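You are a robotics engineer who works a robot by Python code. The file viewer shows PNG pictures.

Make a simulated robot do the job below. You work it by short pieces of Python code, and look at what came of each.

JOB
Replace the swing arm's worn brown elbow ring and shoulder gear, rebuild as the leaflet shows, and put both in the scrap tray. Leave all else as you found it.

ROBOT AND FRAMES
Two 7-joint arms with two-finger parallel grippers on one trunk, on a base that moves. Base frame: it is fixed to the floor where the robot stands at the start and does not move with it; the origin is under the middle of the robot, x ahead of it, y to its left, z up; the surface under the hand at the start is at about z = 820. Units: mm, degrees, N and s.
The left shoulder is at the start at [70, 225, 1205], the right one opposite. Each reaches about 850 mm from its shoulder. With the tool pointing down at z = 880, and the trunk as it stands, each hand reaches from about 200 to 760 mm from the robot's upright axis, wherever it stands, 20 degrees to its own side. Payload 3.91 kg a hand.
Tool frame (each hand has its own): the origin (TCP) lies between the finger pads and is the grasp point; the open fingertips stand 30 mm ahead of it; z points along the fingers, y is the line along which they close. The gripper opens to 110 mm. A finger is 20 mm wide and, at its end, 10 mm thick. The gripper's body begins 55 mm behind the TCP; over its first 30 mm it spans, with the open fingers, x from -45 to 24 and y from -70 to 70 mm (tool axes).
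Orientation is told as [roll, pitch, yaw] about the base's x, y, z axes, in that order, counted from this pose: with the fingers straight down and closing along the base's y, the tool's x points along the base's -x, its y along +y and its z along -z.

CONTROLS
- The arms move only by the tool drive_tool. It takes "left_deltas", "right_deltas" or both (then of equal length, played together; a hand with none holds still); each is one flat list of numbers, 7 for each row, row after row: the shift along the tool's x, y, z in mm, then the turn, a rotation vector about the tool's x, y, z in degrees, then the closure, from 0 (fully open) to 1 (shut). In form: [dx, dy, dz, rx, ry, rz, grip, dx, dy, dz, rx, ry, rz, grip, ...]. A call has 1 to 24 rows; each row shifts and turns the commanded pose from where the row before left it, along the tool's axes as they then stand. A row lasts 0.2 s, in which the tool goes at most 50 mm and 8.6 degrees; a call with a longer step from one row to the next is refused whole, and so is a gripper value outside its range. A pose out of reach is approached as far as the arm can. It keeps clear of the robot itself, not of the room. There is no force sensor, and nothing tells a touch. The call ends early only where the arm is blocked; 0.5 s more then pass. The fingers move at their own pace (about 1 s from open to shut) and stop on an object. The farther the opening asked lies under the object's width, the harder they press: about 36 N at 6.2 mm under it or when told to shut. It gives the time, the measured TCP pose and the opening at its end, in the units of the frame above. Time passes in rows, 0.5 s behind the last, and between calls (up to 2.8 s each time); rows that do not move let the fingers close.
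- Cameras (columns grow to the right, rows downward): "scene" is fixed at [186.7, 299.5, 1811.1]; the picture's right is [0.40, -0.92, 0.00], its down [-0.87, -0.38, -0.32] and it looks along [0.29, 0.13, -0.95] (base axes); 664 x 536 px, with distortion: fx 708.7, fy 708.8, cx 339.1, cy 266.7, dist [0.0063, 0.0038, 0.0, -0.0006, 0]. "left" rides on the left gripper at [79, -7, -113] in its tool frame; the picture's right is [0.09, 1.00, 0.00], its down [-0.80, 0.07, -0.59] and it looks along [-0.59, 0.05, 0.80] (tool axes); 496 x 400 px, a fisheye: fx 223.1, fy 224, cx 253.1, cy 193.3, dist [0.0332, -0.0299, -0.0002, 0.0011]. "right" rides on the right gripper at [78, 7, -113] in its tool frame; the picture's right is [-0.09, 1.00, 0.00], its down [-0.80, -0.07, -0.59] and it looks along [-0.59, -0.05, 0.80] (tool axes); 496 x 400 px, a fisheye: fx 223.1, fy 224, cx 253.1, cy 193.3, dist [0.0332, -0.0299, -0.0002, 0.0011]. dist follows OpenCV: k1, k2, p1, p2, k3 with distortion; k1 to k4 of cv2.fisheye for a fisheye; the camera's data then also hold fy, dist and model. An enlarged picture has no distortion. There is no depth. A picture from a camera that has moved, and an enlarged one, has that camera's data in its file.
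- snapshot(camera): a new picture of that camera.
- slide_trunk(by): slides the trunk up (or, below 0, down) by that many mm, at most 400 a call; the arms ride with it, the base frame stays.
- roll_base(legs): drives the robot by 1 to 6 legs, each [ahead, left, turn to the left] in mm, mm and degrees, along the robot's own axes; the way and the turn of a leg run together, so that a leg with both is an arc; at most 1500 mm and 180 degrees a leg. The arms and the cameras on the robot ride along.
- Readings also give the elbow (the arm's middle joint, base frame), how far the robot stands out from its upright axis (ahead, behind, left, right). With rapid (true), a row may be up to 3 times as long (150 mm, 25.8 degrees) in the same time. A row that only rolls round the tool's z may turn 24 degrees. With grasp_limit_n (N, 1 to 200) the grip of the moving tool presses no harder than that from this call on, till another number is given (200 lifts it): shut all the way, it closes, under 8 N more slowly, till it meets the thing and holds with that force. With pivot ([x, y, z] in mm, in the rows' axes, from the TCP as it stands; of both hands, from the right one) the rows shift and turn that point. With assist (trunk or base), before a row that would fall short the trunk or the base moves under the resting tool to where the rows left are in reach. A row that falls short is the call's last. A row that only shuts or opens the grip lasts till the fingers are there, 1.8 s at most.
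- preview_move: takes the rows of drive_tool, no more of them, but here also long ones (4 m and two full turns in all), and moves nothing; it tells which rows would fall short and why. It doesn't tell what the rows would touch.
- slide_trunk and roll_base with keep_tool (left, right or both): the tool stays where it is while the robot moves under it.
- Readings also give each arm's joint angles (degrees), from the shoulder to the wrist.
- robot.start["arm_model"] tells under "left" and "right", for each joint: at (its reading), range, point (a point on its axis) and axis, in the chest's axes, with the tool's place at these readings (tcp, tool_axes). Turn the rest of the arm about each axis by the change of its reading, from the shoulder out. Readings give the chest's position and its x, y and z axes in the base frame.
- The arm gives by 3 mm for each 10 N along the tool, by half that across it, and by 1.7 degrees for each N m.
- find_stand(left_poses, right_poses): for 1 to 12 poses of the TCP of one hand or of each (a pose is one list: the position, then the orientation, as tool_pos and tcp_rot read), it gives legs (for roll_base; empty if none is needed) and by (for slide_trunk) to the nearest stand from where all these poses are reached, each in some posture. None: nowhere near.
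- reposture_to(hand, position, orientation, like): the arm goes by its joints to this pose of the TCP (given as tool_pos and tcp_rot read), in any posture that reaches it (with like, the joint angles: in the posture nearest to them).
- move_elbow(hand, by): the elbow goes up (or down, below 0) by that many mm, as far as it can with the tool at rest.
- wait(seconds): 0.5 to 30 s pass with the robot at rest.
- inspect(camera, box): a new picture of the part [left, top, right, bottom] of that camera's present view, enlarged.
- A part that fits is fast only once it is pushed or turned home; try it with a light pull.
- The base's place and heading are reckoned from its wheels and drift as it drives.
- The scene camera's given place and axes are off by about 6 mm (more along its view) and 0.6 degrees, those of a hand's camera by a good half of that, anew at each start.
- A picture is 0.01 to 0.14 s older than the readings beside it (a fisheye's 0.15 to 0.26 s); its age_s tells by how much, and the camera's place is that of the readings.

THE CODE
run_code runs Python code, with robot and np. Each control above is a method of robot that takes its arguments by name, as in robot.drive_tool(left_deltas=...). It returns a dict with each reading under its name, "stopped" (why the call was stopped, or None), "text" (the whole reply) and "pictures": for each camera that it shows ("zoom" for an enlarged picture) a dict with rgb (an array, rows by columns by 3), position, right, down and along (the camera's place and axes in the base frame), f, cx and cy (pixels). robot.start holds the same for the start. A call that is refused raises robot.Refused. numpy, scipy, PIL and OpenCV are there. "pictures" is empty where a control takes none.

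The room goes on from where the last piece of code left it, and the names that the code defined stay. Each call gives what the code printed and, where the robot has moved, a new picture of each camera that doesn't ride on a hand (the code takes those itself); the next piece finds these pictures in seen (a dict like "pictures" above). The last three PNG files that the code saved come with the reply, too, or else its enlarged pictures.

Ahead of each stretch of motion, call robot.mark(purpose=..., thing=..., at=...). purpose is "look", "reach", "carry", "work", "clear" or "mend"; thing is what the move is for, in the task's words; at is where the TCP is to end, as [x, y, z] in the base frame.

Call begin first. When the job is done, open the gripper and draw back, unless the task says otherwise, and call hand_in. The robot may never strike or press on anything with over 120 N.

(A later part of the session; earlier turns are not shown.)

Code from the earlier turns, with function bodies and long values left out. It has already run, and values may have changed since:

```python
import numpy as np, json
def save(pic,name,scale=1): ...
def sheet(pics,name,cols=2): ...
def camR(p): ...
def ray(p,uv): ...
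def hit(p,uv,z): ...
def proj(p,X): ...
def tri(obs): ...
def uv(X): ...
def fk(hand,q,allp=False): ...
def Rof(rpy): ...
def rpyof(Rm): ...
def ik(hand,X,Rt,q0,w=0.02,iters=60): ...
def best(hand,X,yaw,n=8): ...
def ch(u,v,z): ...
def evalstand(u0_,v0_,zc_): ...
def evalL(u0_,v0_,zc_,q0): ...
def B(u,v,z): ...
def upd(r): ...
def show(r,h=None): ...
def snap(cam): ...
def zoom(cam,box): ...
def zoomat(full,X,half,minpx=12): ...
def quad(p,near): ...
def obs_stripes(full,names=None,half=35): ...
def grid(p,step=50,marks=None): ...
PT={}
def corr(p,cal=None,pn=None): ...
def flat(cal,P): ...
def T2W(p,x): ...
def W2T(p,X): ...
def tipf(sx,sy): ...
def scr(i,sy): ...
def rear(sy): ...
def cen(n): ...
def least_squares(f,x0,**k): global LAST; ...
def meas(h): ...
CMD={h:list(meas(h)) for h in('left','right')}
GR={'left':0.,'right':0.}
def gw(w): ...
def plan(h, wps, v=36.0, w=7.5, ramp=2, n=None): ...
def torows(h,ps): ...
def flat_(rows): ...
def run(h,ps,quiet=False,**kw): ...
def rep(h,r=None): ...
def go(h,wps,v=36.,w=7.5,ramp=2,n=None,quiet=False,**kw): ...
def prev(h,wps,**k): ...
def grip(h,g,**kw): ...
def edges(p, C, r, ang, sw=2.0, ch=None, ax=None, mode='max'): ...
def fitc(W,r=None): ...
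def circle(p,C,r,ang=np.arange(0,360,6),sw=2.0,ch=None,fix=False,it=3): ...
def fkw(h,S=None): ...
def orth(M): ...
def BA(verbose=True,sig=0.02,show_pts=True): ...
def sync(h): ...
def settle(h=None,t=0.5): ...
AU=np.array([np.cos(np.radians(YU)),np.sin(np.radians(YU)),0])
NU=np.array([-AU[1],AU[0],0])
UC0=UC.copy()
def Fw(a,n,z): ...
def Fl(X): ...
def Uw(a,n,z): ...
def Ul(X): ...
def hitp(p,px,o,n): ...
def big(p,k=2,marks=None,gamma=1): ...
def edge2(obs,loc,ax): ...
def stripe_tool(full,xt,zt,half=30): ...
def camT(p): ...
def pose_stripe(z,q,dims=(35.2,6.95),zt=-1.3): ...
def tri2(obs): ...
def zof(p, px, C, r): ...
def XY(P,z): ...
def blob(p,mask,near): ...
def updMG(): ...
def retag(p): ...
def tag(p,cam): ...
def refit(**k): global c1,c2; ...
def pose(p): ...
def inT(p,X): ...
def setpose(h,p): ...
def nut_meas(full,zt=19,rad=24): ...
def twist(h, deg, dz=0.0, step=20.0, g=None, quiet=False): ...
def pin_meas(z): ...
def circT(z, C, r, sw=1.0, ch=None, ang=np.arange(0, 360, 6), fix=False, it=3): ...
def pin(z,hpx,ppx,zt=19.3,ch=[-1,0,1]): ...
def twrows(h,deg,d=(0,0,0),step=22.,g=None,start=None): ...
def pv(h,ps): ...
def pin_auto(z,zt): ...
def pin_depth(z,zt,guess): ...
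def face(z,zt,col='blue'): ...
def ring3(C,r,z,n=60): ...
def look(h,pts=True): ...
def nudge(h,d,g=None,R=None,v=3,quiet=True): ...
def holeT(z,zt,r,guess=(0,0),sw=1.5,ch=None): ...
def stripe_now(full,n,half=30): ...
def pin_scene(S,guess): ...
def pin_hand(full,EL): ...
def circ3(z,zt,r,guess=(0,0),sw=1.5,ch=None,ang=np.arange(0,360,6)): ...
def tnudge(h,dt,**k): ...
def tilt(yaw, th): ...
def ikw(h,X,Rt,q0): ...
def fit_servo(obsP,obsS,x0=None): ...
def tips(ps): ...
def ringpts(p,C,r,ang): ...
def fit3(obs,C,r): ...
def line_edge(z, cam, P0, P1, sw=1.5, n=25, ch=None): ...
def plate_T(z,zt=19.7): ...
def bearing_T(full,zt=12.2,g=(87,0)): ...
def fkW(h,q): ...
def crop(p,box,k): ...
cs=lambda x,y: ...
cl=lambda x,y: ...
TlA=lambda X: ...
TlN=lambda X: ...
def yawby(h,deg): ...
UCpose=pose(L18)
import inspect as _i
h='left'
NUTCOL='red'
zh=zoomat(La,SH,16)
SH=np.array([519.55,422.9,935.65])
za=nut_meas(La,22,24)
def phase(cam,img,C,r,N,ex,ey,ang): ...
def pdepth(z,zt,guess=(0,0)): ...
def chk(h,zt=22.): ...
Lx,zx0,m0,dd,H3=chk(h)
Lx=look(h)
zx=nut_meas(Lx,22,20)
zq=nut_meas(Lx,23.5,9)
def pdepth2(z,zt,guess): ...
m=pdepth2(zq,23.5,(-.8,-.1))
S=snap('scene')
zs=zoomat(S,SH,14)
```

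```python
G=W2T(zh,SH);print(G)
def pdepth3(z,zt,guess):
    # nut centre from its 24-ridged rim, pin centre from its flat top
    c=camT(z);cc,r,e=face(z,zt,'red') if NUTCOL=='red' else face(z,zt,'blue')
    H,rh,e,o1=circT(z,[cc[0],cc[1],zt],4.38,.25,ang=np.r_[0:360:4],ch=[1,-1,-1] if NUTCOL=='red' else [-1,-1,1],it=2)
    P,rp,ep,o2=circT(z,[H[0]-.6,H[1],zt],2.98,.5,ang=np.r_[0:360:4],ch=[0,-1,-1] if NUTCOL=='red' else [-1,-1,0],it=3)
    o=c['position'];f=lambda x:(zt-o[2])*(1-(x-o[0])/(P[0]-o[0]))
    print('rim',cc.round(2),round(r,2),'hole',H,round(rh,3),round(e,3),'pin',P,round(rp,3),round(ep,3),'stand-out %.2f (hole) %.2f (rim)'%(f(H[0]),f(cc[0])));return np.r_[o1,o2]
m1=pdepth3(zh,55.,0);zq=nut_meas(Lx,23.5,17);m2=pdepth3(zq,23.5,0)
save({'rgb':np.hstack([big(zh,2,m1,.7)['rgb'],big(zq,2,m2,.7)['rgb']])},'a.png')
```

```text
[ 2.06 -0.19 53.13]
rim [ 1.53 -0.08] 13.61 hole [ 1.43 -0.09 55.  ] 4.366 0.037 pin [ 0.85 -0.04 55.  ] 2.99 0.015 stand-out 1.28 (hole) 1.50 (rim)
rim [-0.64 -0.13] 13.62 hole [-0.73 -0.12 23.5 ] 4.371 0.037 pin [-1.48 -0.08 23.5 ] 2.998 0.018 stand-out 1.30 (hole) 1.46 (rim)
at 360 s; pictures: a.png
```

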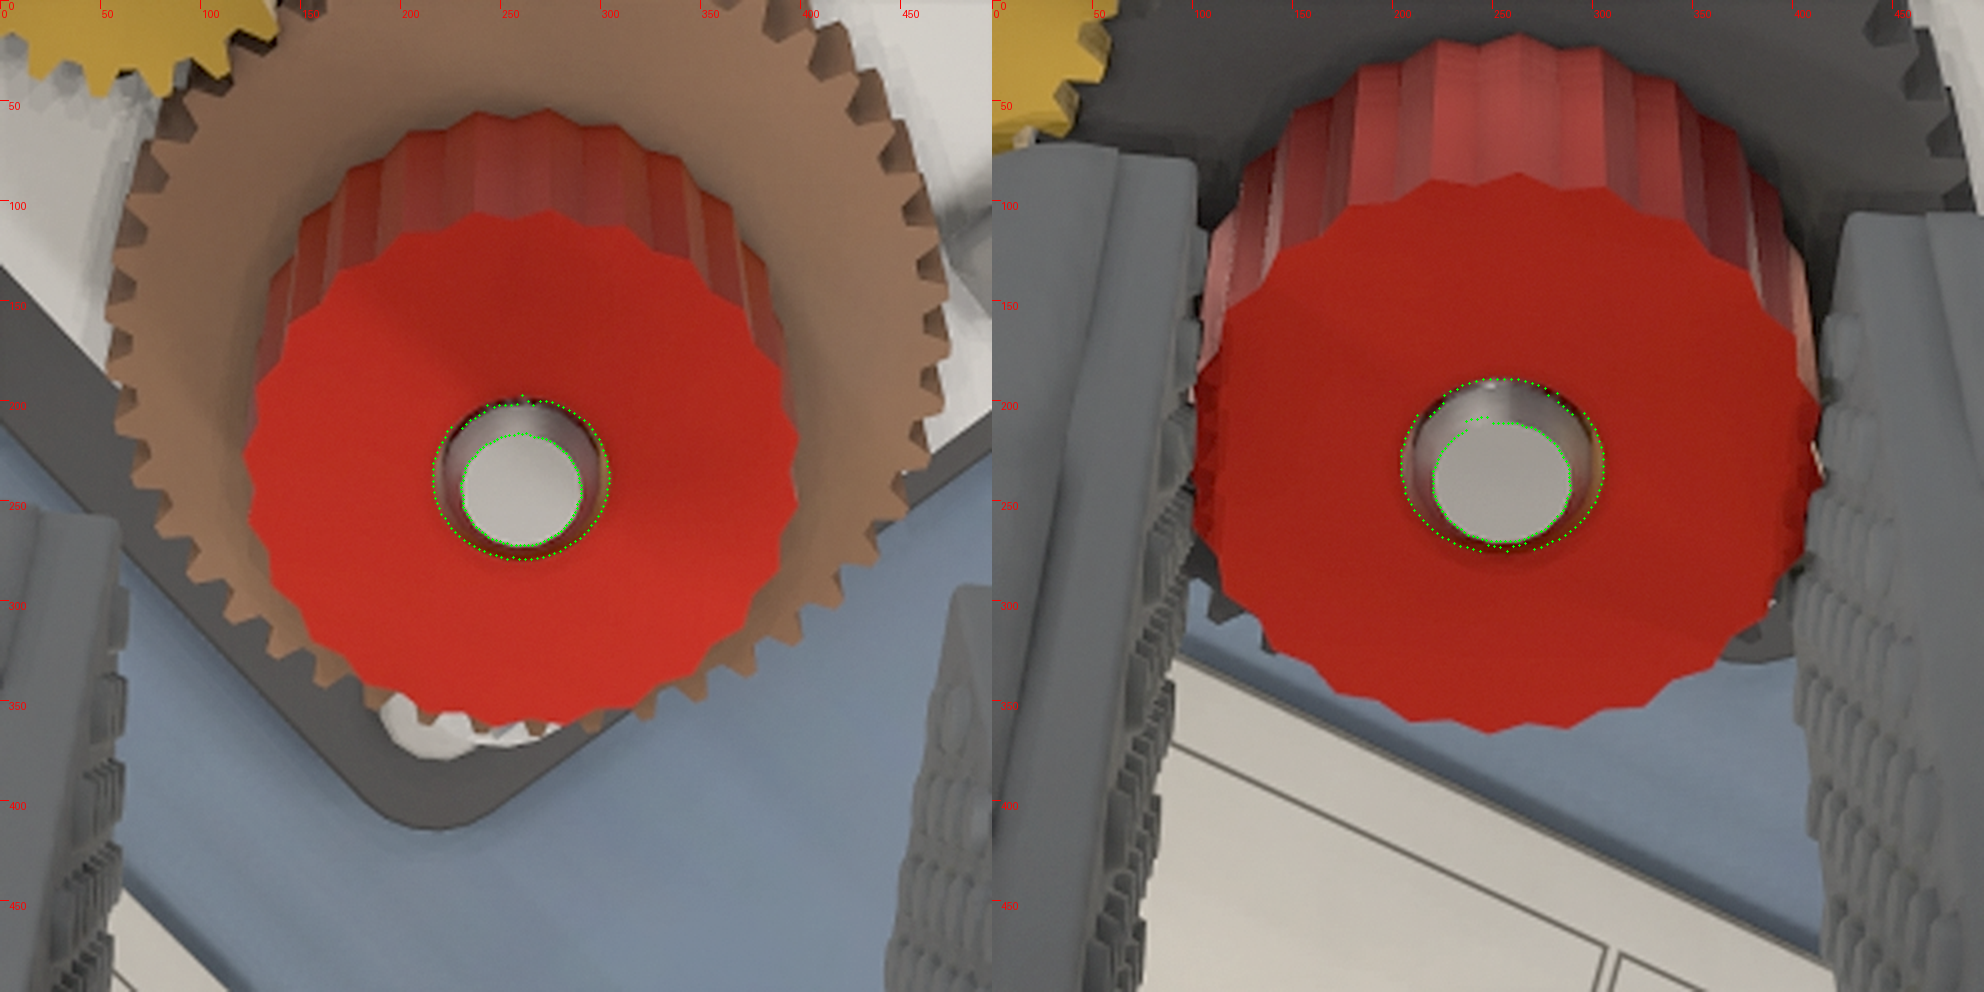

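```python
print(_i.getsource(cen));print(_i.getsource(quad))
def stripe_at(S,X,half=30):
    z=zoomat(S,X,half);q=quad(z,proj(corr(z),X))
    if q is None: return None
    W=hit(corr(z),q,X[2]);return W.mean(0),W
print(cen('y1'),cen('y2'),UC0,Ul(cen('y1')),Ul(cen('y2')))
S=snap('scene')
s1,W1=stripe_at(S,B(-112-78,529.5,870));s2,W2=stripe_at(S,B(-112+78,529.5,870))
print(s1,s2,np.linalg.norm(s2-s1),np.linalg.norm(cen('y2')-cen('y1')),np.degrees(np.arctan2(*(s2-s1)[1::-1])),np.degrees(np.arctan2(*(cen('y2')-cen('y1'))[1::-1])))
EL3=pin_scene(S,PT['EL2']);print(Ul(EL3),Ul(PT['EL2']),Ul(PT['ELtop']))
print(type(UCpose), UCpose if not isinstance(UCpose,dict) else UCpose.keys())
```

```text
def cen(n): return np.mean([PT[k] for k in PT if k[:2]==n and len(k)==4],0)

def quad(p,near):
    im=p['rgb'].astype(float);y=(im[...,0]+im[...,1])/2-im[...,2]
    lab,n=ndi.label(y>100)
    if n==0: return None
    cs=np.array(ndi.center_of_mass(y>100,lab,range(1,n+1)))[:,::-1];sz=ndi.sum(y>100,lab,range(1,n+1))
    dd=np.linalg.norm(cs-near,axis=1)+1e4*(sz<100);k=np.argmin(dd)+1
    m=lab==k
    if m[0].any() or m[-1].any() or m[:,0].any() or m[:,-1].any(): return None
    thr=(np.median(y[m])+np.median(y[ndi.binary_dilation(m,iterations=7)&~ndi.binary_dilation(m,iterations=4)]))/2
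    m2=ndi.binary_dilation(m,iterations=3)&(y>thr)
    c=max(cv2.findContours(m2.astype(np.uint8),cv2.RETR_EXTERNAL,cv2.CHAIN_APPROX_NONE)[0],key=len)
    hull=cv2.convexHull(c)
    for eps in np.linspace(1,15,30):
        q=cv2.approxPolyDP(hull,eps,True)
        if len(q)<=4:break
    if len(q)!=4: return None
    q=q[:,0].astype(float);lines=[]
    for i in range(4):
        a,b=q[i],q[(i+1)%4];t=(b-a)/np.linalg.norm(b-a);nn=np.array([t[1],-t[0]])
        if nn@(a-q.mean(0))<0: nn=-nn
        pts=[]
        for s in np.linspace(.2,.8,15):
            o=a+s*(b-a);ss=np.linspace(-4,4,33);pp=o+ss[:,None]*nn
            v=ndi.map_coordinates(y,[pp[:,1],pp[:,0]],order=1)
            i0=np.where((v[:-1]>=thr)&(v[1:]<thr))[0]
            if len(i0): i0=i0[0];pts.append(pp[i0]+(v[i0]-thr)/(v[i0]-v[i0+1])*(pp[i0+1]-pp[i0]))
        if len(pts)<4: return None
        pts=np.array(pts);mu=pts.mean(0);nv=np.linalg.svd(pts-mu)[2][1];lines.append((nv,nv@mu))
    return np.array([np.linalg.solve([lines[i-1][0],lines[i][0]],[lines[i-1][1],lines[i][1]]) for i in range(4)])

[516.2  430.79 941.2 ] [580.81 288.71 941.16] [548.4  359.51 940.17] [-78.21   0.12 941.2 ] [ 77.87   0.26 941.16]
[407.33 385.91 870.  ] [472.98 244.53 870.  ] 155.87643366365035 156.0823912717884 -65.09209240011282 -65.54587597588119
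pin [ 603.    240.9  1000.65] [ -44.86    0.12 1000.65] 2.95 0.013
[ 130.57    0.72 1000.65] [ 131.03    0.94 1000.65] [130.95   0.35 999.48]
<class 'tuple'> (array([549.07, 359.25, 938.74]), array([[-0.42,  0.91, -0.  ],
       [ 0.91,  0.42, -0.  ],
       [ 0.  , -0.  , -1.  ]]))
at 360 s; pictures: 823_zoom.png, 824_zoom.png, 825_zoom.png
```

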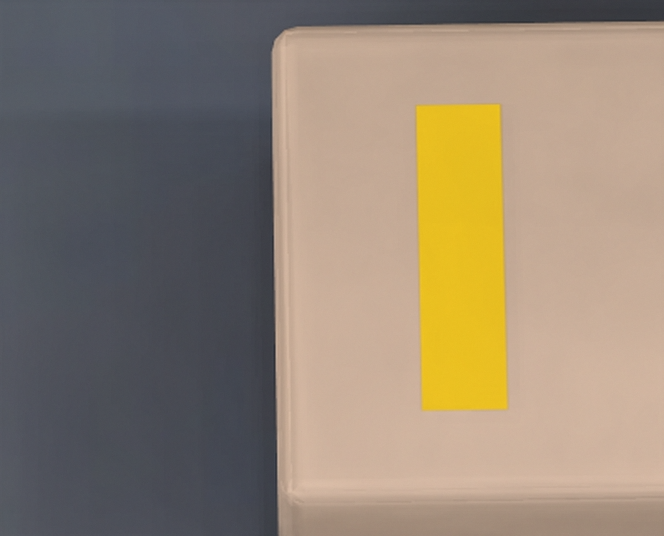

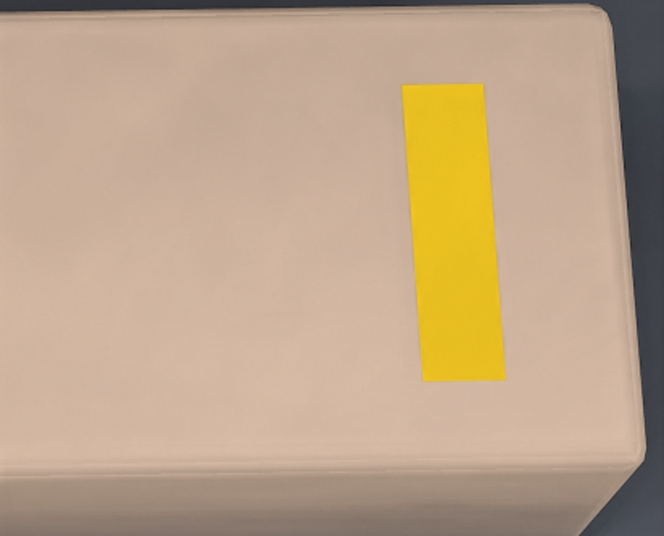

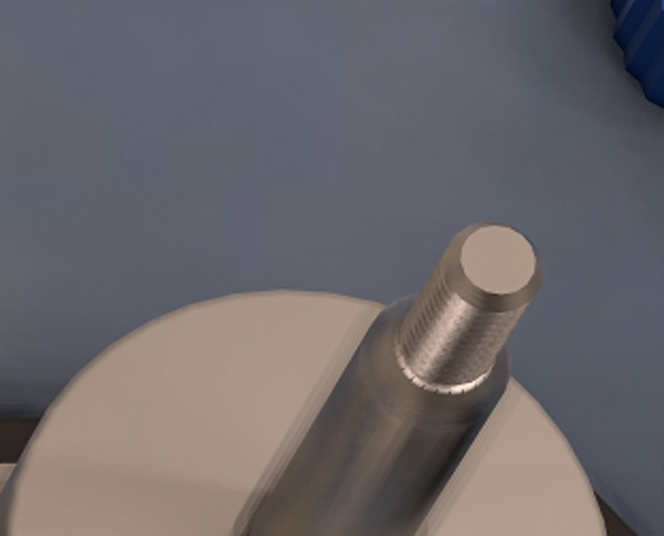

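```python
UCp=(s1+s2)/2;yc=np.degrees(np.arctan2(*(s2-s1)[1::-1]))-180
robot.mark(purpose='clear',thing='red nut',at=list(map(float,XY(SH,985))))
grip(h,gw(38),quiet=True)
robot.mark(purpose='reach',thing='upper cover',at=list(map(float,XY(UCp,868))))
c0=CMD[h][0].copy();T0=XY(UCp,886)-np.array([1,1.,1.5])
wps=[dict(p=XY(c0,985),r=12,v=20),dict(p=XY(T0,985),yaw=yc-8,r=50,g=gw(70)),dict(p=XY(T0,915),yaw=yc,g=gw(72)),dict(p=T0,v=22)]
prev(h,wps);go(h,wps)
Lx=look(h);zt=meas(h)[0][2]-870
z,q=stripe_tool(Lx,78,zt);print(zt,pose_stripe(z,q,dims=(35.28,0),zt=zt),W2T(Lx,s2))
save(big(Lx,2),'a.png')
```

```text
15 rows: every row is in reach
left t 364.7 stop None pos [440.5 316.6 886.8] uvz [-113.16  530.54  886.8 ] rpy [0.2, 0.2, 115.3] w 71.5 meas-cmd [1.34 2.38 2.3 ] [-0.27  0.1   0.39] q [102.3, 19.9, -125.6, 126.0, -57.4, -7.9, -78.0]
left t 365.2 stop None pos [440.6 316.6 887. ] uvz [-113.12  530.63  887.  ] rpy [0.2, 0.2, 115.3] w 71.5 meas-cmd [1.44 2.38 2.5 ] [-0.27  0.1   0.39] q [102.3, 20.0, -125.6, 126.0, -57.4, -7.9, -78.0]
17.0 (array([78.53,  1.23, 17.59]), np.float64(-0.18805431082616772)) [78.94  1.27 17.71]
at 365 s; pictures: scene, a.png
```

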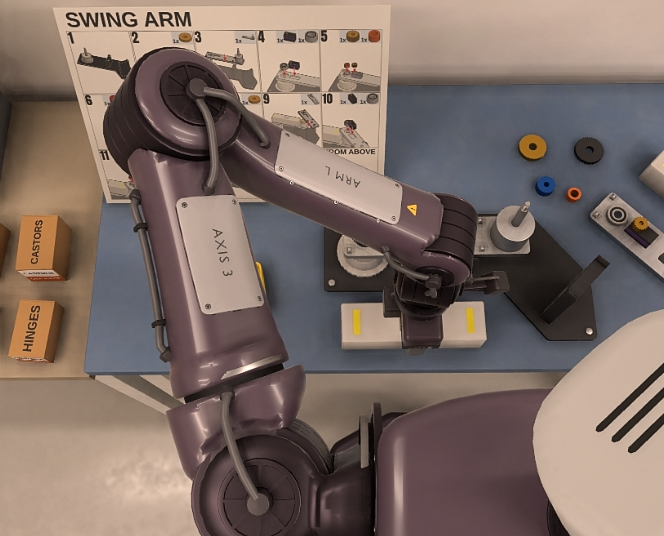

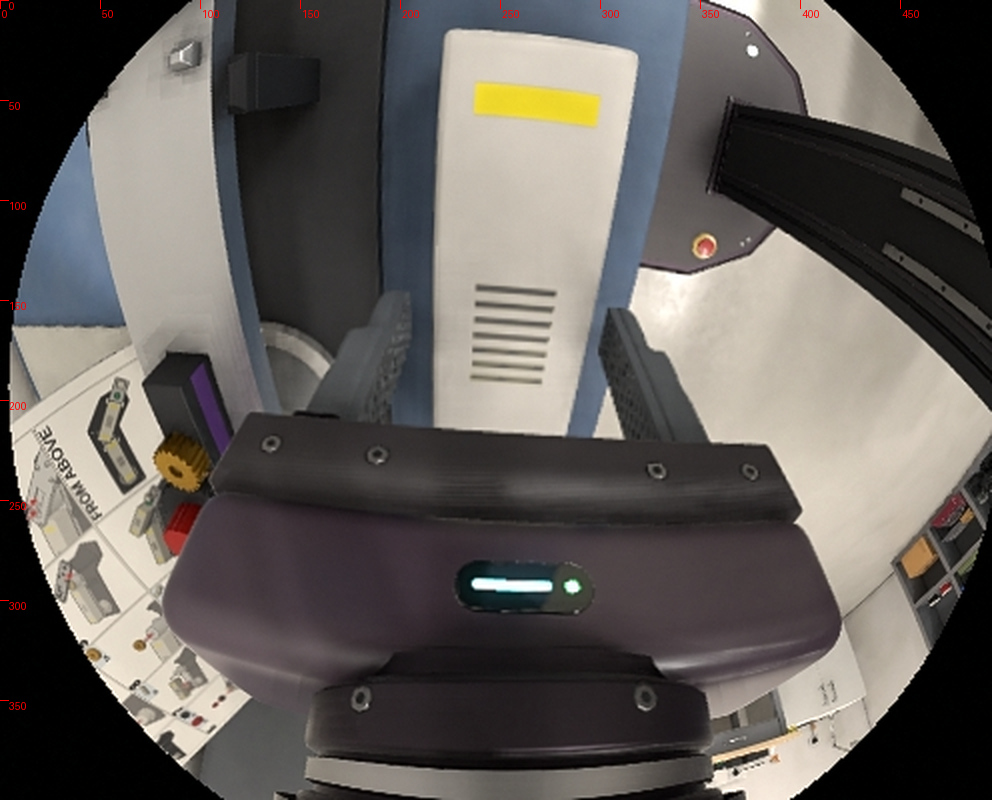

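```python
tnudge(h,[.5,1.3,18.8],v=8)
grip(h,1.0)
Lx=snap(h);z,q=stripe_tool(Lx,78,-1.9);print(pose_stripe(z,q,dims=(35.28,0)))
UCs=XY((cen('y1')+cen('y2'))/2-0.45*AU-0.1*NU,939.4);ys=-65.6-180
robot.mark(purpose='carry',thing='upper cover',at=list(map(float,UCs)))
c0=CMD[h][0].copy();off=meas(h)[0]-c0;print(off)
T0=XY(UCs,992)-np.array([1,1.5,2])
wps=[dict(p=XY(c0,1008),r=45,v=28),dict(p=XY(T0,1010),yaw=ys-.3,r=10),dict(p=T0,v=12)]
ps=plan(h,wps);print([tuple(np.round(uv(p[0])).astype(int).tolist()) for p in ps])
```

```text
left t 368.0 stop None pos [439.4 315.  868.6] uvz [-112.13  528.89  868.6 ] rpy [0.0, 0.1, 115.3] w 55.3 meas-cmd [1.21 1.78 2.9 ] [-0.09 -0.04  0.39] q [99.6, 18.7, -127.1, 124.1, -56.1, -10.5, -78.8]
(array([77.19,  0.04, -1.11]), np.float64(-0.1247797576445719))
[1.21 1.78 2.9 ]
[(-111, 527, 872), (-111, 527, 892), (-111, 527, 919), (-111, 527, 945), (-111, 528, 972), (-111, 537, 996), (-110, 568, 1009), (-110, 602, 1009), (-109, 636, 1010), (-109, 645, 1001), (-109, 645, 993), (-109, 645, 990)]
at 368 s; pictures: scene, 836_zoom.png
```

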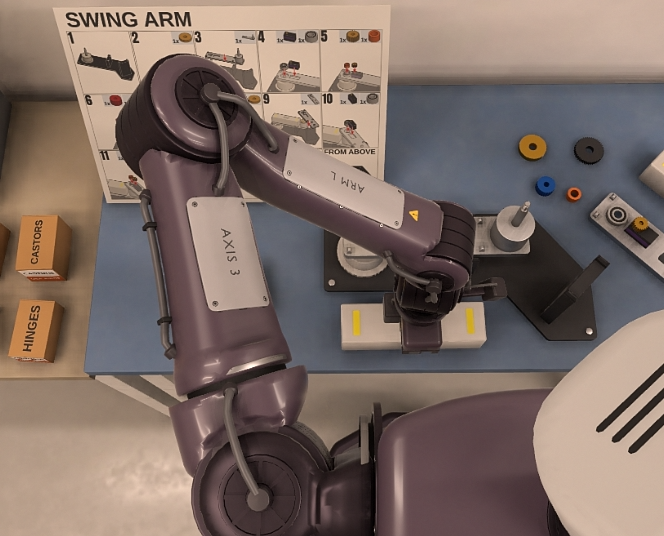

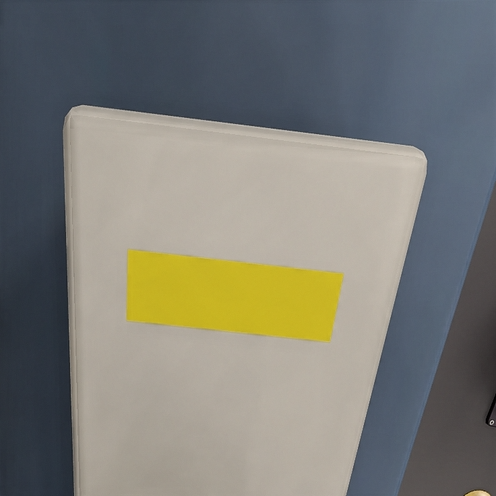

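```python
T0=XY(UCs,976)-Rof([0,0,ys])@np.array([-.8,0,0])-np.array([1,1.5,2])
wps=[dict(p=XY(c0,1008),r=45,v=28),dict(p=XY(T0,1010),yaw=ys-.3,r=10),dict(p=T0,v=14)]
go(h,wps)
def ucheck():
    Lx=look(h);S=snap('scene')
    z,q=stripe_tool(Lx,78,-1.9);st,an=pose_stripe(z,q,dims=(35.28,0));print('stripe in tool',st,round(an,2))
    ztop=meas(h)[0][2]-st[2];out=[]
    for n in('y1','y2'):
        r_=stripe_at(S,XY(cen(n),ztop))
        out.append(None if r_ is None else r_[0]);print(n,None if r_ is None else (Ul(r_[0])-Ul(cen(n))+[.45,.1,0]))
    print('by hand',Ul(T2W(Lx,st))-Ul(cen('y2'))+[.45,.1,0])
    return Lx,S,out
Lx,S,out=ucheck();save(big(Lx,2),'a.png');save(big(zoomat(S,B(-150,646,940),130),1.5),'b.png')
```

```text
left t 370.9 stop None pos [547.7 359.2 977.6] uvz [-109.14  645.82  977.6 ] rpy [-0.1, 0.0, 114.2] w 55.3 meas-cmd [0.14 1.31 3.6 ] [ 0.04 -0.09  0.1 ] q [114.4, 22.3, -120.4, 111.9, -62.7, 13.2, -92.2]
left t 371.4 stop None pos [547.7 359.3 977.8] uvz [-109.24  645.86  977.8 ] rpy [-0.1, 0.0, 114.2] w 55.3 meas-cmd [0.14 1.41 3.8 ] [ 0.04 -0.09  0.1 ] q [114.4, 22.3, -120.4, 111.9, -62.7, 13.2, -92.2]
stripe in tool [77.21  0.02 -1.13] -0.11
y1 [-0.24  1.05 37.72]
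y2 [-0.44 -0.29 37.77]
by hand [-0.67 -1.26 37.22]
at 371 s; pictures: scene, a.png, b.png
```

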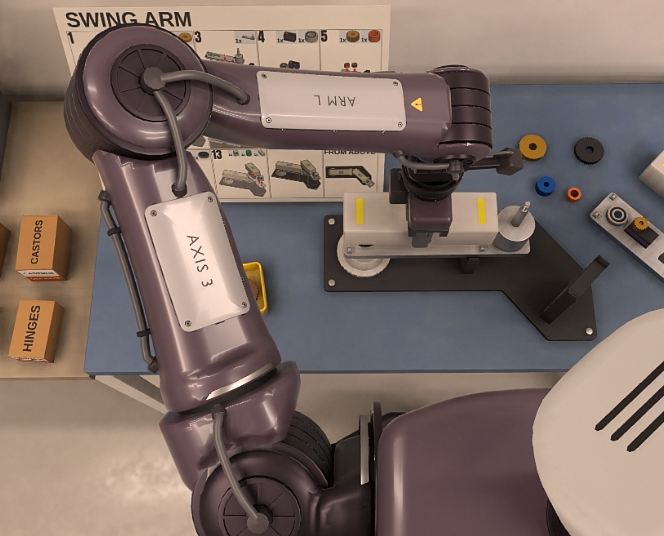

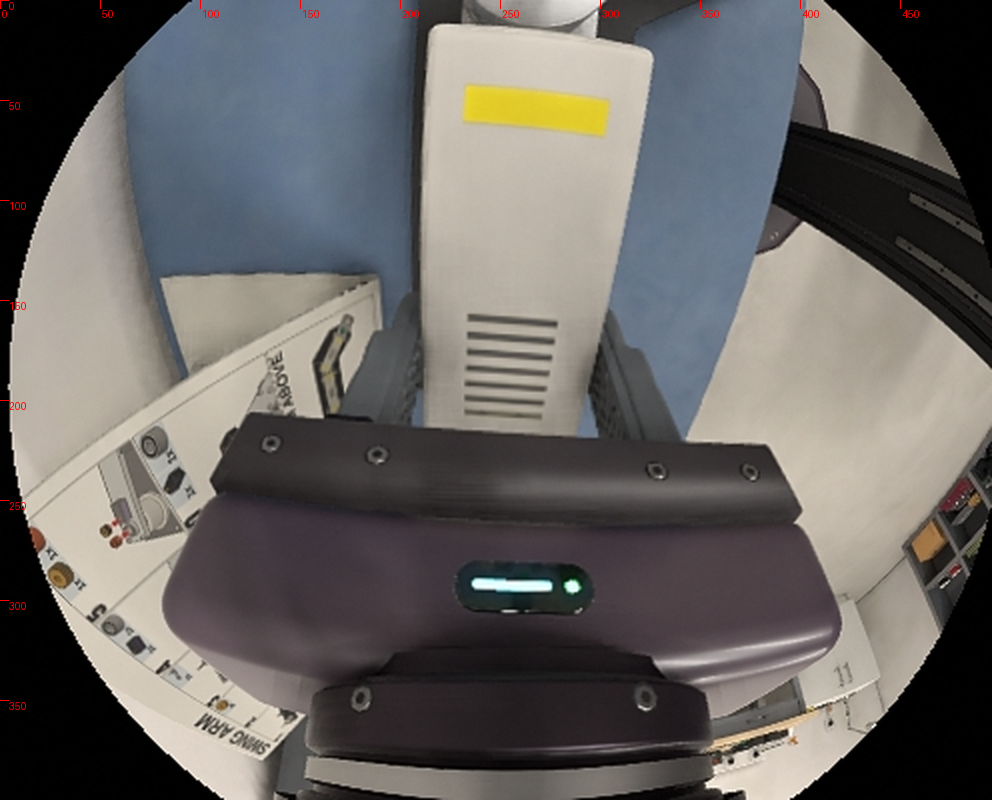

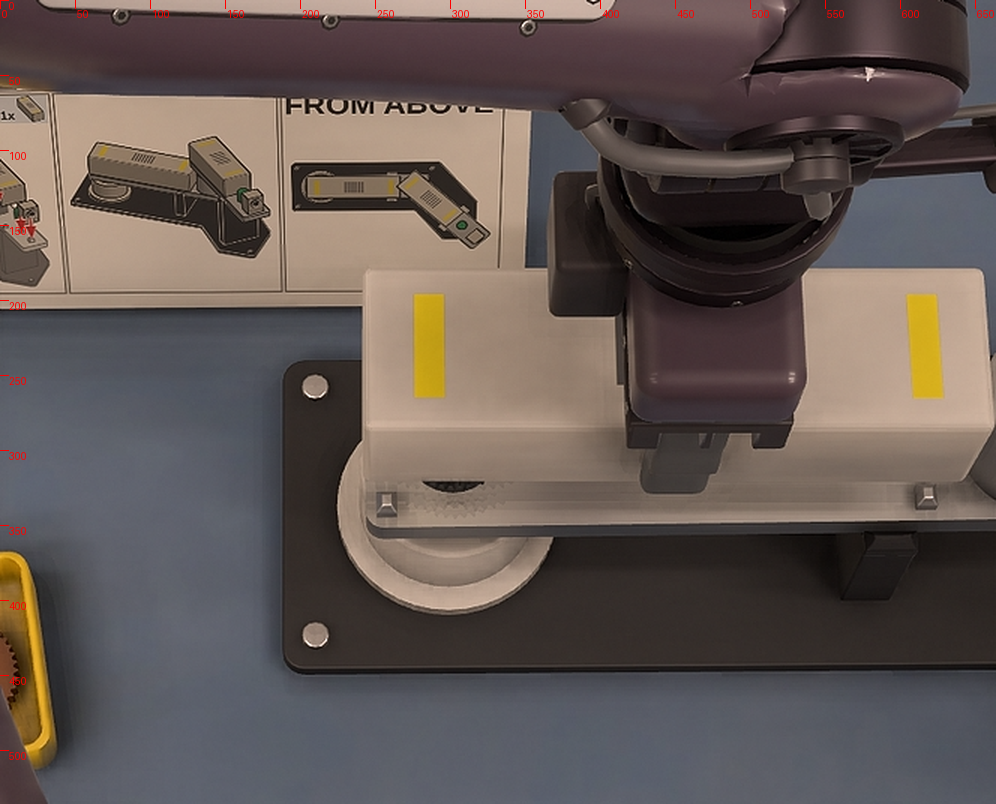

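```python
c0=CMD[h][0].copy();d=0.35*AU-0.1*NU
R1=yawby(h,.45)
go(h,[dict(p=c0+d+[0,0,-5],R=R1),dict(p=c0+d+[0,0,-27.5])],v=8,ramp=1.5)
Lx,S,out=ucheck();save(big(zoomat(S,B(-150,646,920),130),1.5),'b.png')
```

```text
left t 372.7 stop None pos [549.4 359.8 949.9] uvz [-109.01  647.62  949.9 ] rpy [0.0, -0.1, 114.7] w 55.3 meas-cmd [1.79 2.27 3.4 ] [0.09 0.04 0.15] q [111.0, 21.1, -122.0, 110.4, -60.9, 10.0, -92.1]
left t 373.2 stop None pos [549.3 359.9 950.2] uvz [-109.14  647.57  950.2 ] rpy [-0.1, 0.0, 114.7] w 55.3 meas-cmd [1.69 2.37 3.7 ] [ 0.04 -0.09  0.15] q [111.0, 21.2, -122.0, 110.5, -60.9, 10.0, -92.1]
stripe in tool [77.21  0.03 -1.11] -0.11
y1 [ 0.6   0.07 10.11]
y2 [ 0.4   0.03 10.16]
by hand [ 0.07 -0.63 10.22]
at 373 s; pictures: scene, b.png
```

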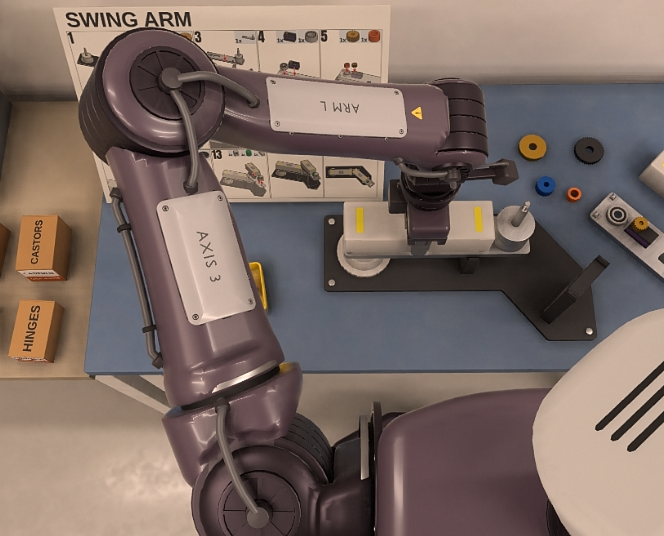

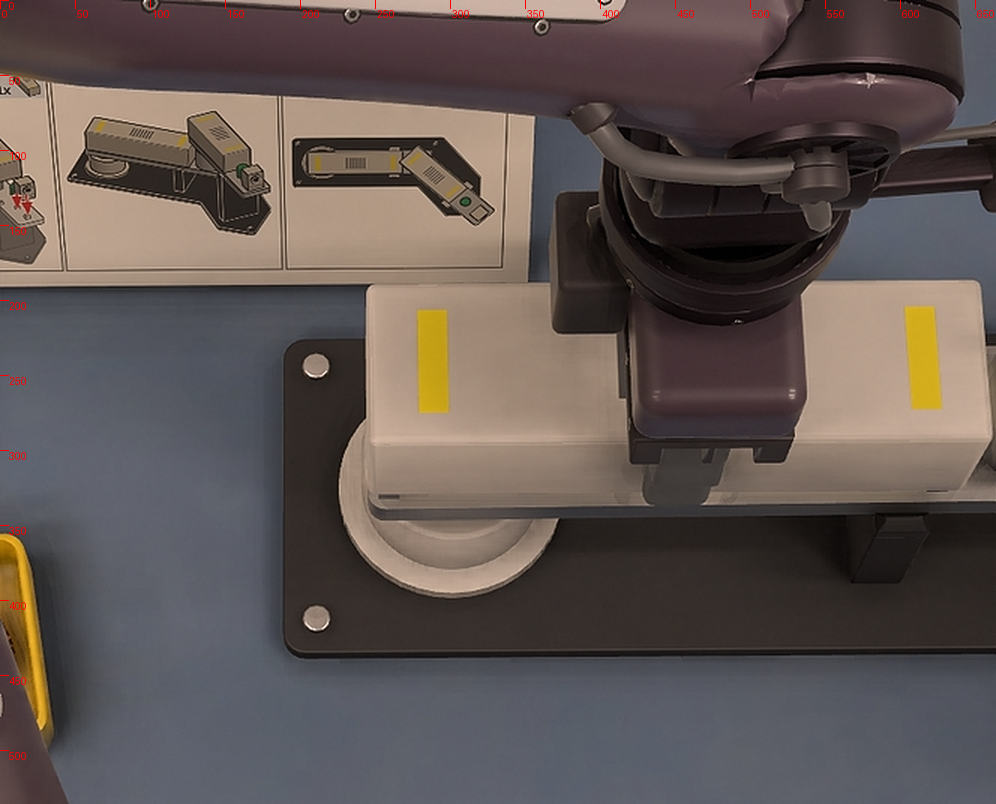

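```python
robot.mark(purpose='work',thing='upper cover',at=list(map(float,XY(UCs,940))))
c0=CMD[h][0].copy();d=-0.45*AU
go(h,[dict(p=c0+d+[0,0,-2]),dict(p=c0+d+[0,0,-13.5])],v=2.5,ramp=1)
Lx,S,out=ucheck();save(big(zoomat(S,B(-150,646,920),130),1.5),'b.png')
```

```text
left t 374.8 stop None pos [548.1 360.2 938.7] uvz [-109.9   646.59  938.7 ] rpy [0.0, 0.2, 114.7] w 55.3 meas-cmd [0.67 2.26 5.7 ] [-0.18 -0.08  0.15] q [109.6, 20.9, -122.7, 109.5, -60.0, 9.0, -92.7]
left t 375.3 stop None pos [548.1 360.2 938.7] uvz [-109.9   646.59  938.7 ] rpy [0.0, 0.2, 114.6] w 55.3 meas-cmd [0.67 2.26 5.7 ] [-0.18 -0.08  0.05] q [109.6, 20.9, -122.7, 109.6, -60.0, 9.0, -92.7]
stripe in tool [77.21  0.03 -1.12] -0.11
y1 [ 0.43  0.84 -1.38]
y2 [ 0.61  0.95 -1.33]
by hand [-0.4  -0.51 -1.04]
at 375 s; pictures: scene, b.png
```

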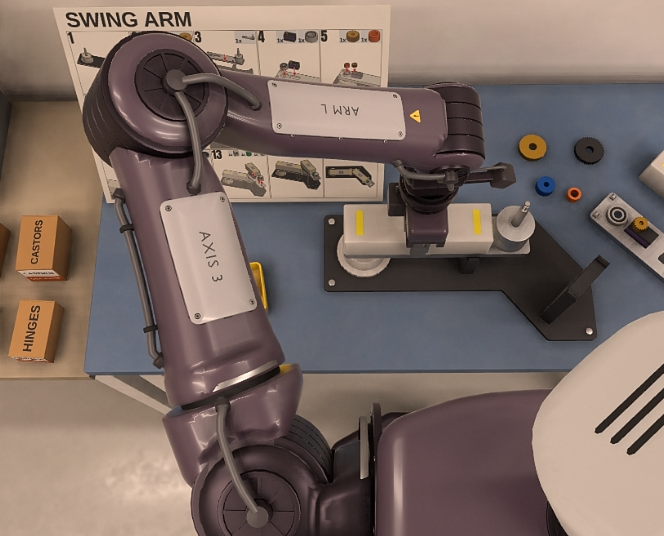

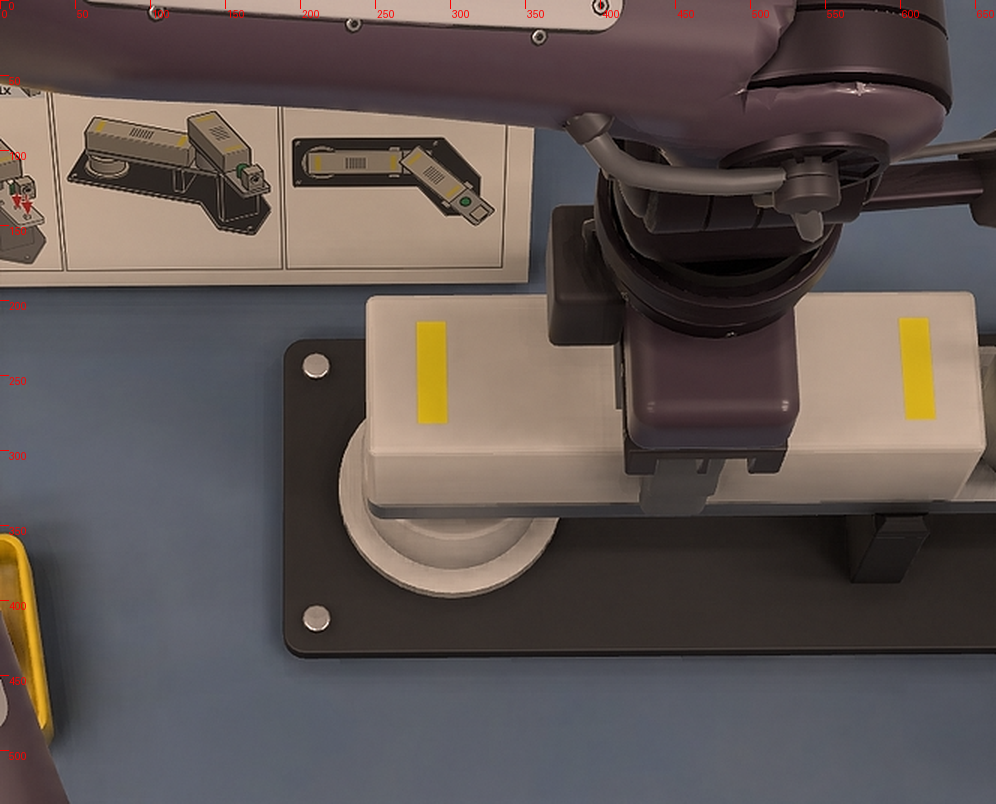

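```python
def stripes(names):
    S=snap('scene');o=[]
    for n in names:
        r_=stripe_at(S,cen(n));o.append(None if r_ is None else (Ul(r_[0])-Ul(cen(n)))[:2] if n in('y1','y2') else (Fl(r_[0])-Fl(cen(n)))[:2])
    return o
print(stripes(['y1','y2']))
nudge(h,[0,0,-4.5],v=2.3,quiet=False);print(stripes(['y1','y2']))
nudge(h,[0,0,8.5],v=3,quiet=False);settle(h);print(stripes(['y1','y2']))
```

```text
[array([-0.02,  0.21]), array([-0.14,  0.32])]
left t 376.1 stop None pos [548.1 360.2 938.7] uvz [-109.9   646.59  938.7 ] rpy [0.0, 0.2, 114.6] w 55.3 meas-cmd [ 0.67  2.26 10.2 ] [-0.18 -0.08  0.05] q [109.5, 20.8, -122.7, 109.2, -60.0, 9.1, -93.0]
[array([-0.  ,  0.27]), array([-0.12,  0.33])]
left t 377.2 stop None pos [548.2 360.2 938.8] uvz [-109.86  646.68  938.8 ] rpy [0.0, 0.1, 114.6] w 55.3 meas-cmd [0.77 2.26 1.8 ] [-0.09 -0.04  0.05] q [109.7, 20.9, -122.6, 109.7, -60.2, 8.9, -92.6]
left t 377.7 stop None pos [548.2 360.1 938.9] uvz [-109.77  646.64  938.9 ] rpy [0.0, 0.0, 114.6] w 55.3 meas-cmd [0.77 2.16 1.9 ] [0.   0.   0.05] q [109.7, 20.9, -122.6, 109.7, -60.3, 8.9, -92.6]
[array([0.16, 0.47]), array([0.03, 0.37])]
at 378 s; pictures: scene, 871_zoom.png, 875_zoom.png, 876_zoom.png
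```

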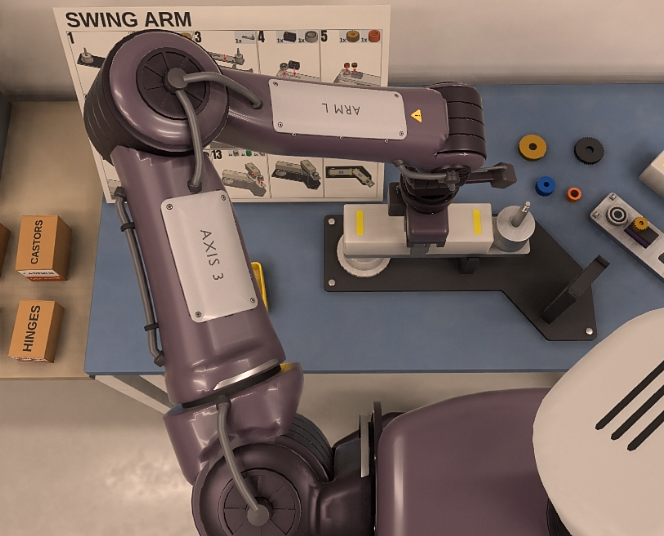

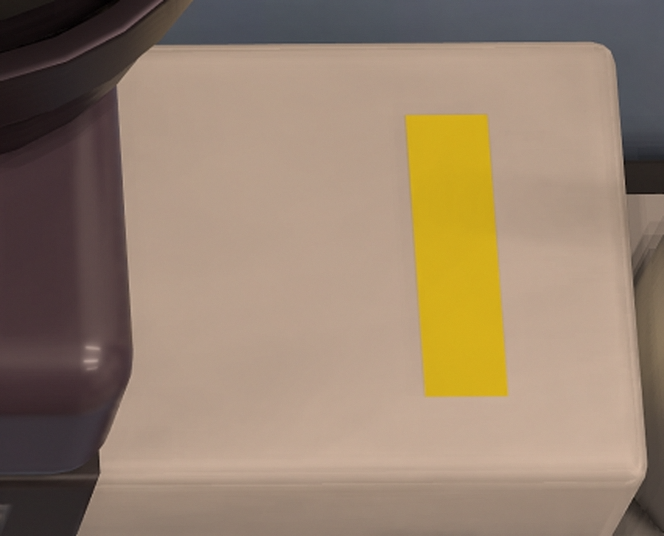

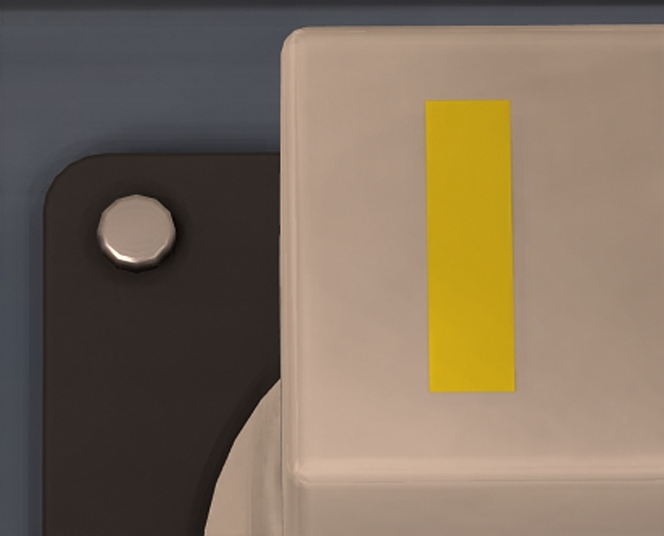

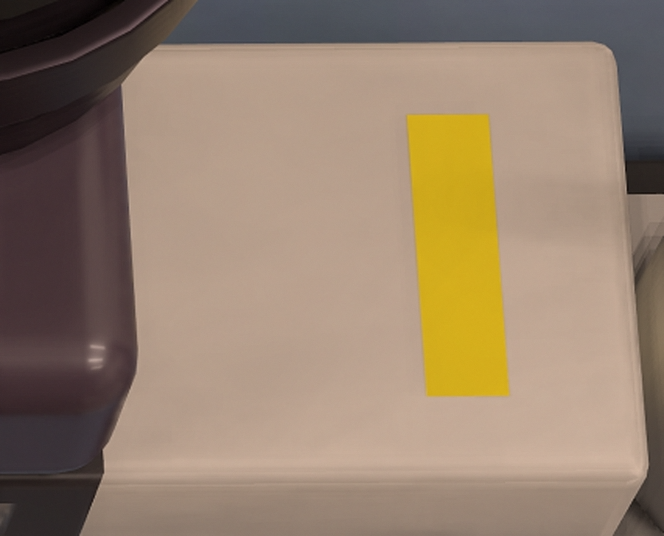

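```python
nudge(h,[0,0,2.5],v=1.3,quiet=False);settle(h);print(stripes(['y1','y2']))
```

```text
left t 378.4 stop None pos [548.2 360.3 939.2] uvz [-109.95  646.72  939.2 ] rpy [0.0, -0.1, 114.7] w 55.3 meas-cmd [ 0.77  2.36 -0.3 ] [0.09 0.04 0.15] q [109.7, 20.8, -122.5, 109.7, -60.5, 9.0, -92.4]
left t 378.9 stop None pos [548.2 360.3 939.2] uvz [-109.95  646.72  939.2 ] rpy [0.0, -0.1, 114.7] w 55.3 meas-cmd [ 0.77  2.36 -0.3 ] [0.09 0.04 0.15] q [109.7, 20.7, -122.5, 109.7, -60.5, 9.0, -92.4]
[array([-0.06,  0.62]), array([-0.19,  0.59])]
at 379 s; pictures: scene, 881_zoom.png, 882_zoom.png
```

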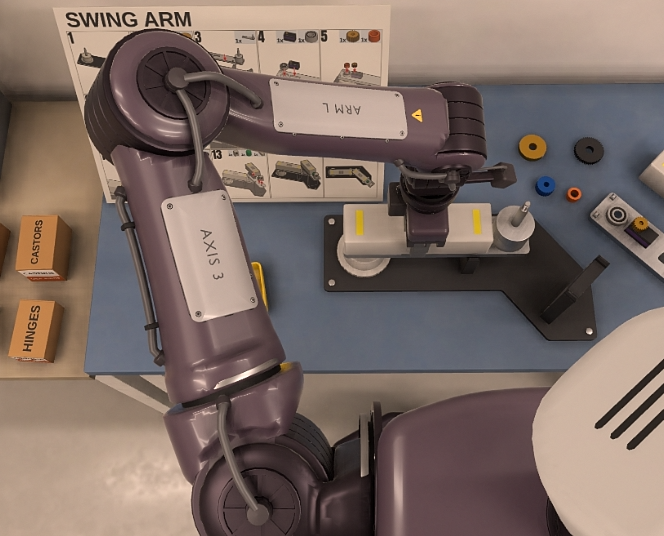

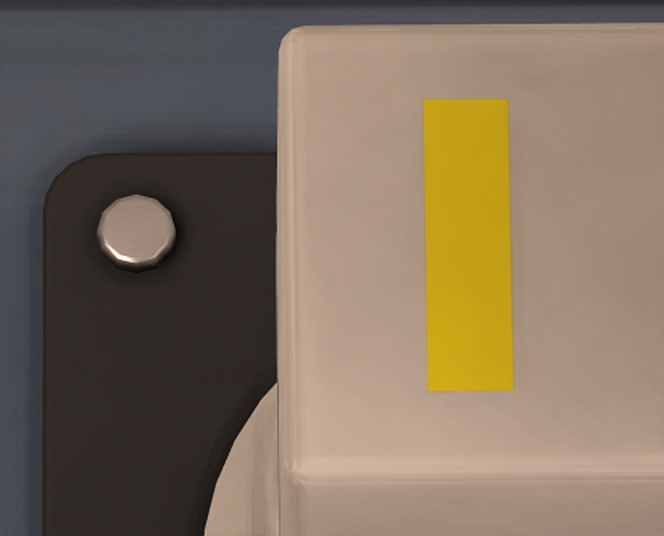

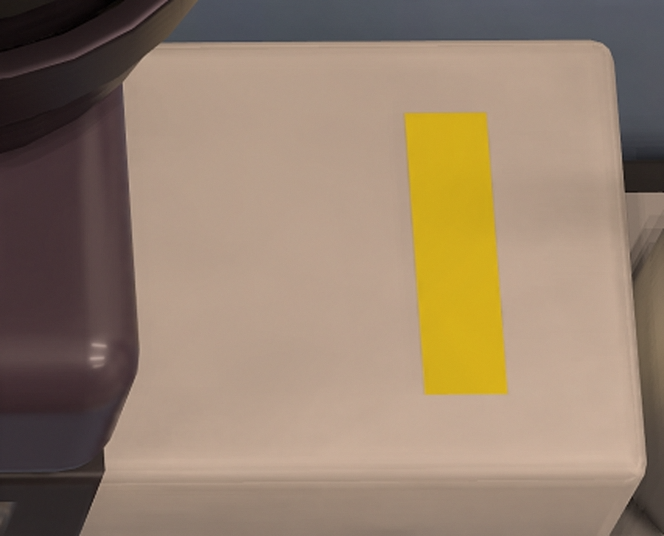

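```python
nudge(h,[0,0,-4],v=2,quiet=False)
robot.mark(purpose='clear',thing='upper cover',at=list(map(float,XY(UCs,990))))
grip(h,gw(72));print(stripes(['y1','y2']))
S=snap('scene');print('bench back',uv(hit(corr(S),[520,84],820)))
zs=zoomat(S,PT['ring'],30);Cr,rr_,er,og=circle(zs,XY(PT['ring'],829),6.35,sw=1.5,it=4);print(Cr,rr_,er,uv(Cr))
def run2(pl,pr,quiet=False):
    N=max(len(pl),len(pr));assert N<=24
    pl=pl+[pl[-1]]*(N-len(pl));pr=pr+[pr[-1]]*(N-len(pr))
    r=robot.drive_tool(left_deltas=flat_(torows('left',pl)),right_deltas=flat_(torows('right',pr)));upd(r)
    for h_,p_ in(('left',pl),('right',pr)):
        CMD[h_]=[p_[-1][0].copy(),p_[-1][1].copy()];GR[h_]=p_[-1][2]
        if not quiet: rep(h_,r)
    if r['stopped']: print(r['text'])
    return r
cl=CMD['left'][0].copy();cr=CMD['right'][0].copy()
wl=[dict(p=XY(cl,1003),r=18,v=22),dict(p=B(-290,590,1015))]
wr=[dict(p=XY(Cr,935),yaw=-92,r=35,g=gw(58)),dict(p=XY(Cr,872),yaw=-90,v=24)]
prev('left',wl);prev('right',wr+[dict(p=XY(Cr,850))])
```

```text
left t 379.9 stop None pos [548.2 360.6 938.7] uvz [-110.23  646.84  938.7 ] rpy [0.0, 0.0, 114.6] w 55.3 meas-cmd [0.77 2.66 3.2 ] [0.   0.   0.05] q [109.6, 21.0, -122.6, 109.6, -60.2, 8.9, -92.7]
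left t 380.8 stop None pos [547.8 359.4 938.3] uvz [-109.29  645.99  938.3 ] rpy [0.0, 0.1, 114.5] w 71.5 meas-cmd [0.37 1.46 2.8 ] [-0.09 -0.04 -0.05] q [109.4, 20.9, -122.6, 109.7, -60.1, 8.8, -92.7]
[array([-0.33,  0.5 ]), array([-0.45,  0.57])]
bench back [ 75.11 938.47 820.  ]
[785.43 252.15 829.  ] 6.341896968552438 0.01723998501226509 [ 84.33 820.58 829.  ]
11 rows: every row is in reach
12 rows: every row is in reach
at 381 s; pictures: scene, 887_zoom.png, 888_zoom.png, 890_zoom.png
```

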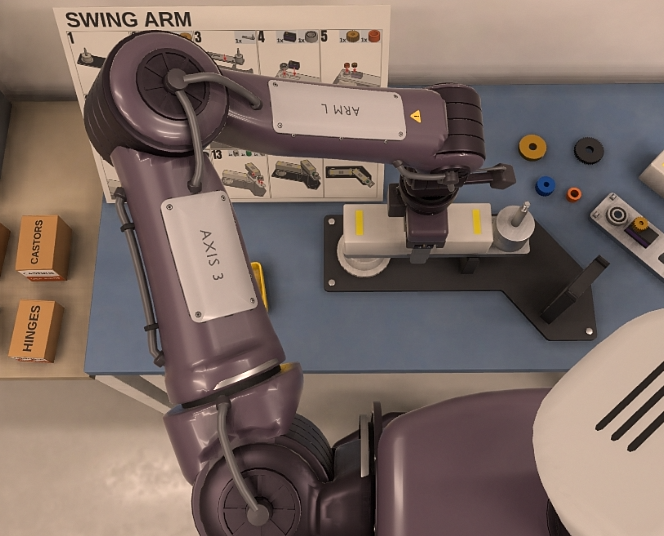

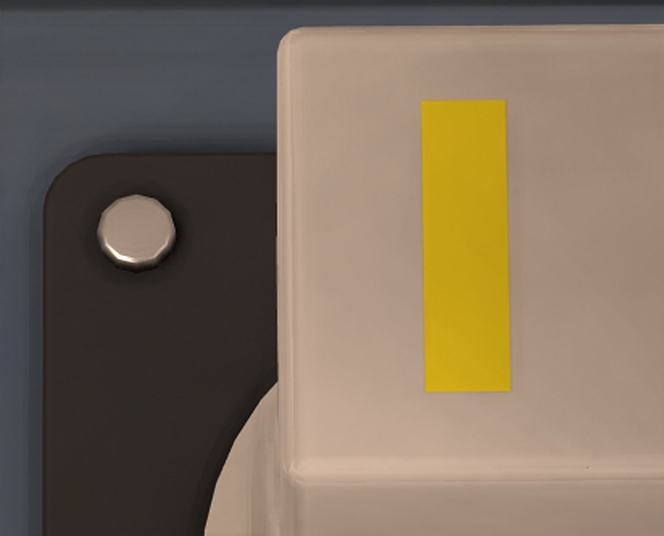

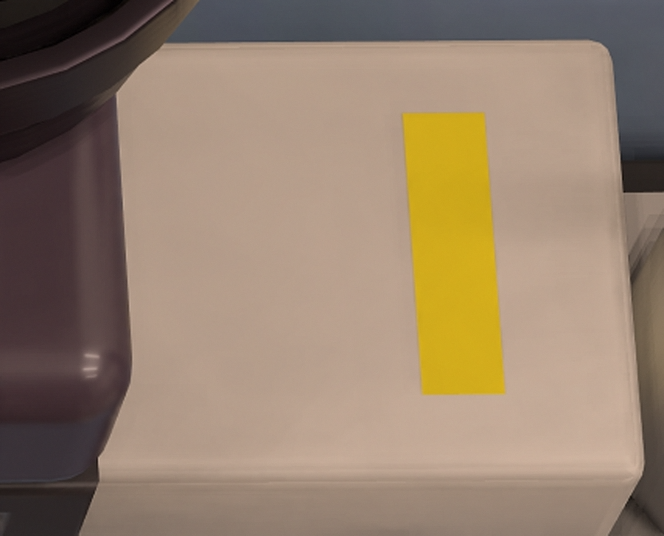

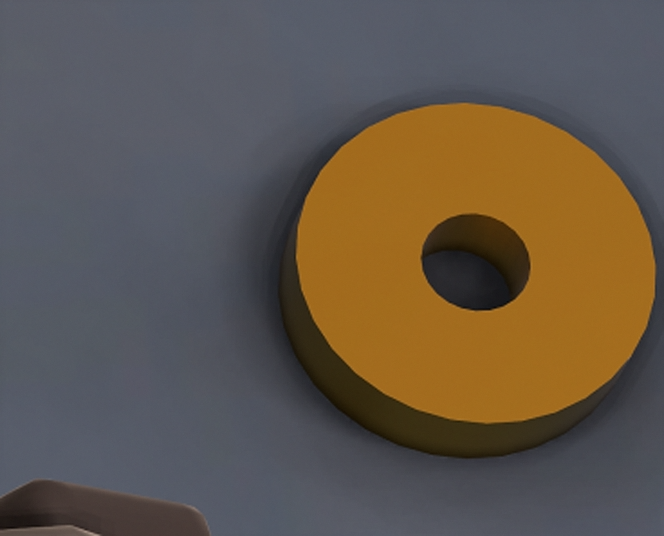

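```python
robot.mark(purpose='reach',thing='new ochre ring',at=list(map(float,XY(Cr,851.5))))
run2(plan('left',wl,n=13),plan('right',wr,n=13))
h='right'
Rx=look(h);zx=nut_meas(Rx,42,30);zt=meas(h)[0][2]-829
C3,rg,eg,o2=circ3(zx,zt,6.35,guess=W2T(Rx,Cr)[:2],sw=2);print(zt,W2T(Rx,Cr),C3,rg,eg)
save(big(zx,1.5,o2,.7),'a.png');save(big(Rx,2),'b.png')
```

```text
left t 384.6 stop None pos [ 425.3  504.4 1017.6] uvz [-291.26  592.   1017.6 ] rpy [0.0, 0.2, 114.5] w 71.5 meas-cmd [1.33 1.96 2.6 ] [-0.18 -0.08 -0.05] q [132.1, 61.3, -131.4, 131.6, -74.9, 11.8, -113.7]
right t 384.6 stop None pos [786.3 252.8 873.4] uvz [ 84.08 821.65 873.4 ] rpy [0.1, -0.1, -90.0] w 57.6 meas-cmd [0.87 0.65 1.4 ] [-0.1 -0.1  0. ] q [89.9, 12.0, -117.8, 57.1, -65.8, 14.4, -108.5]
right t 385.1 stop None pos [786.  252.7 872.9] uvz [ 84.05 821.33 872.9 ] rpy [0.0, -0.1, -90.0] w 57.6 meas-cmd [0.57 0.55 0.9 ] [-0.1 -0.  -0. ] q [89.9, 12.0, -117.8, 57.1, -65.8, 14.4, -108.5]
43.89999999999998 [-0.64 -0.51 43.86] [-1.64 -0.59 44.57] 6.322674177221084 0.013624890813328072
at 385 s; pictures: scene, a.png, b.png
```

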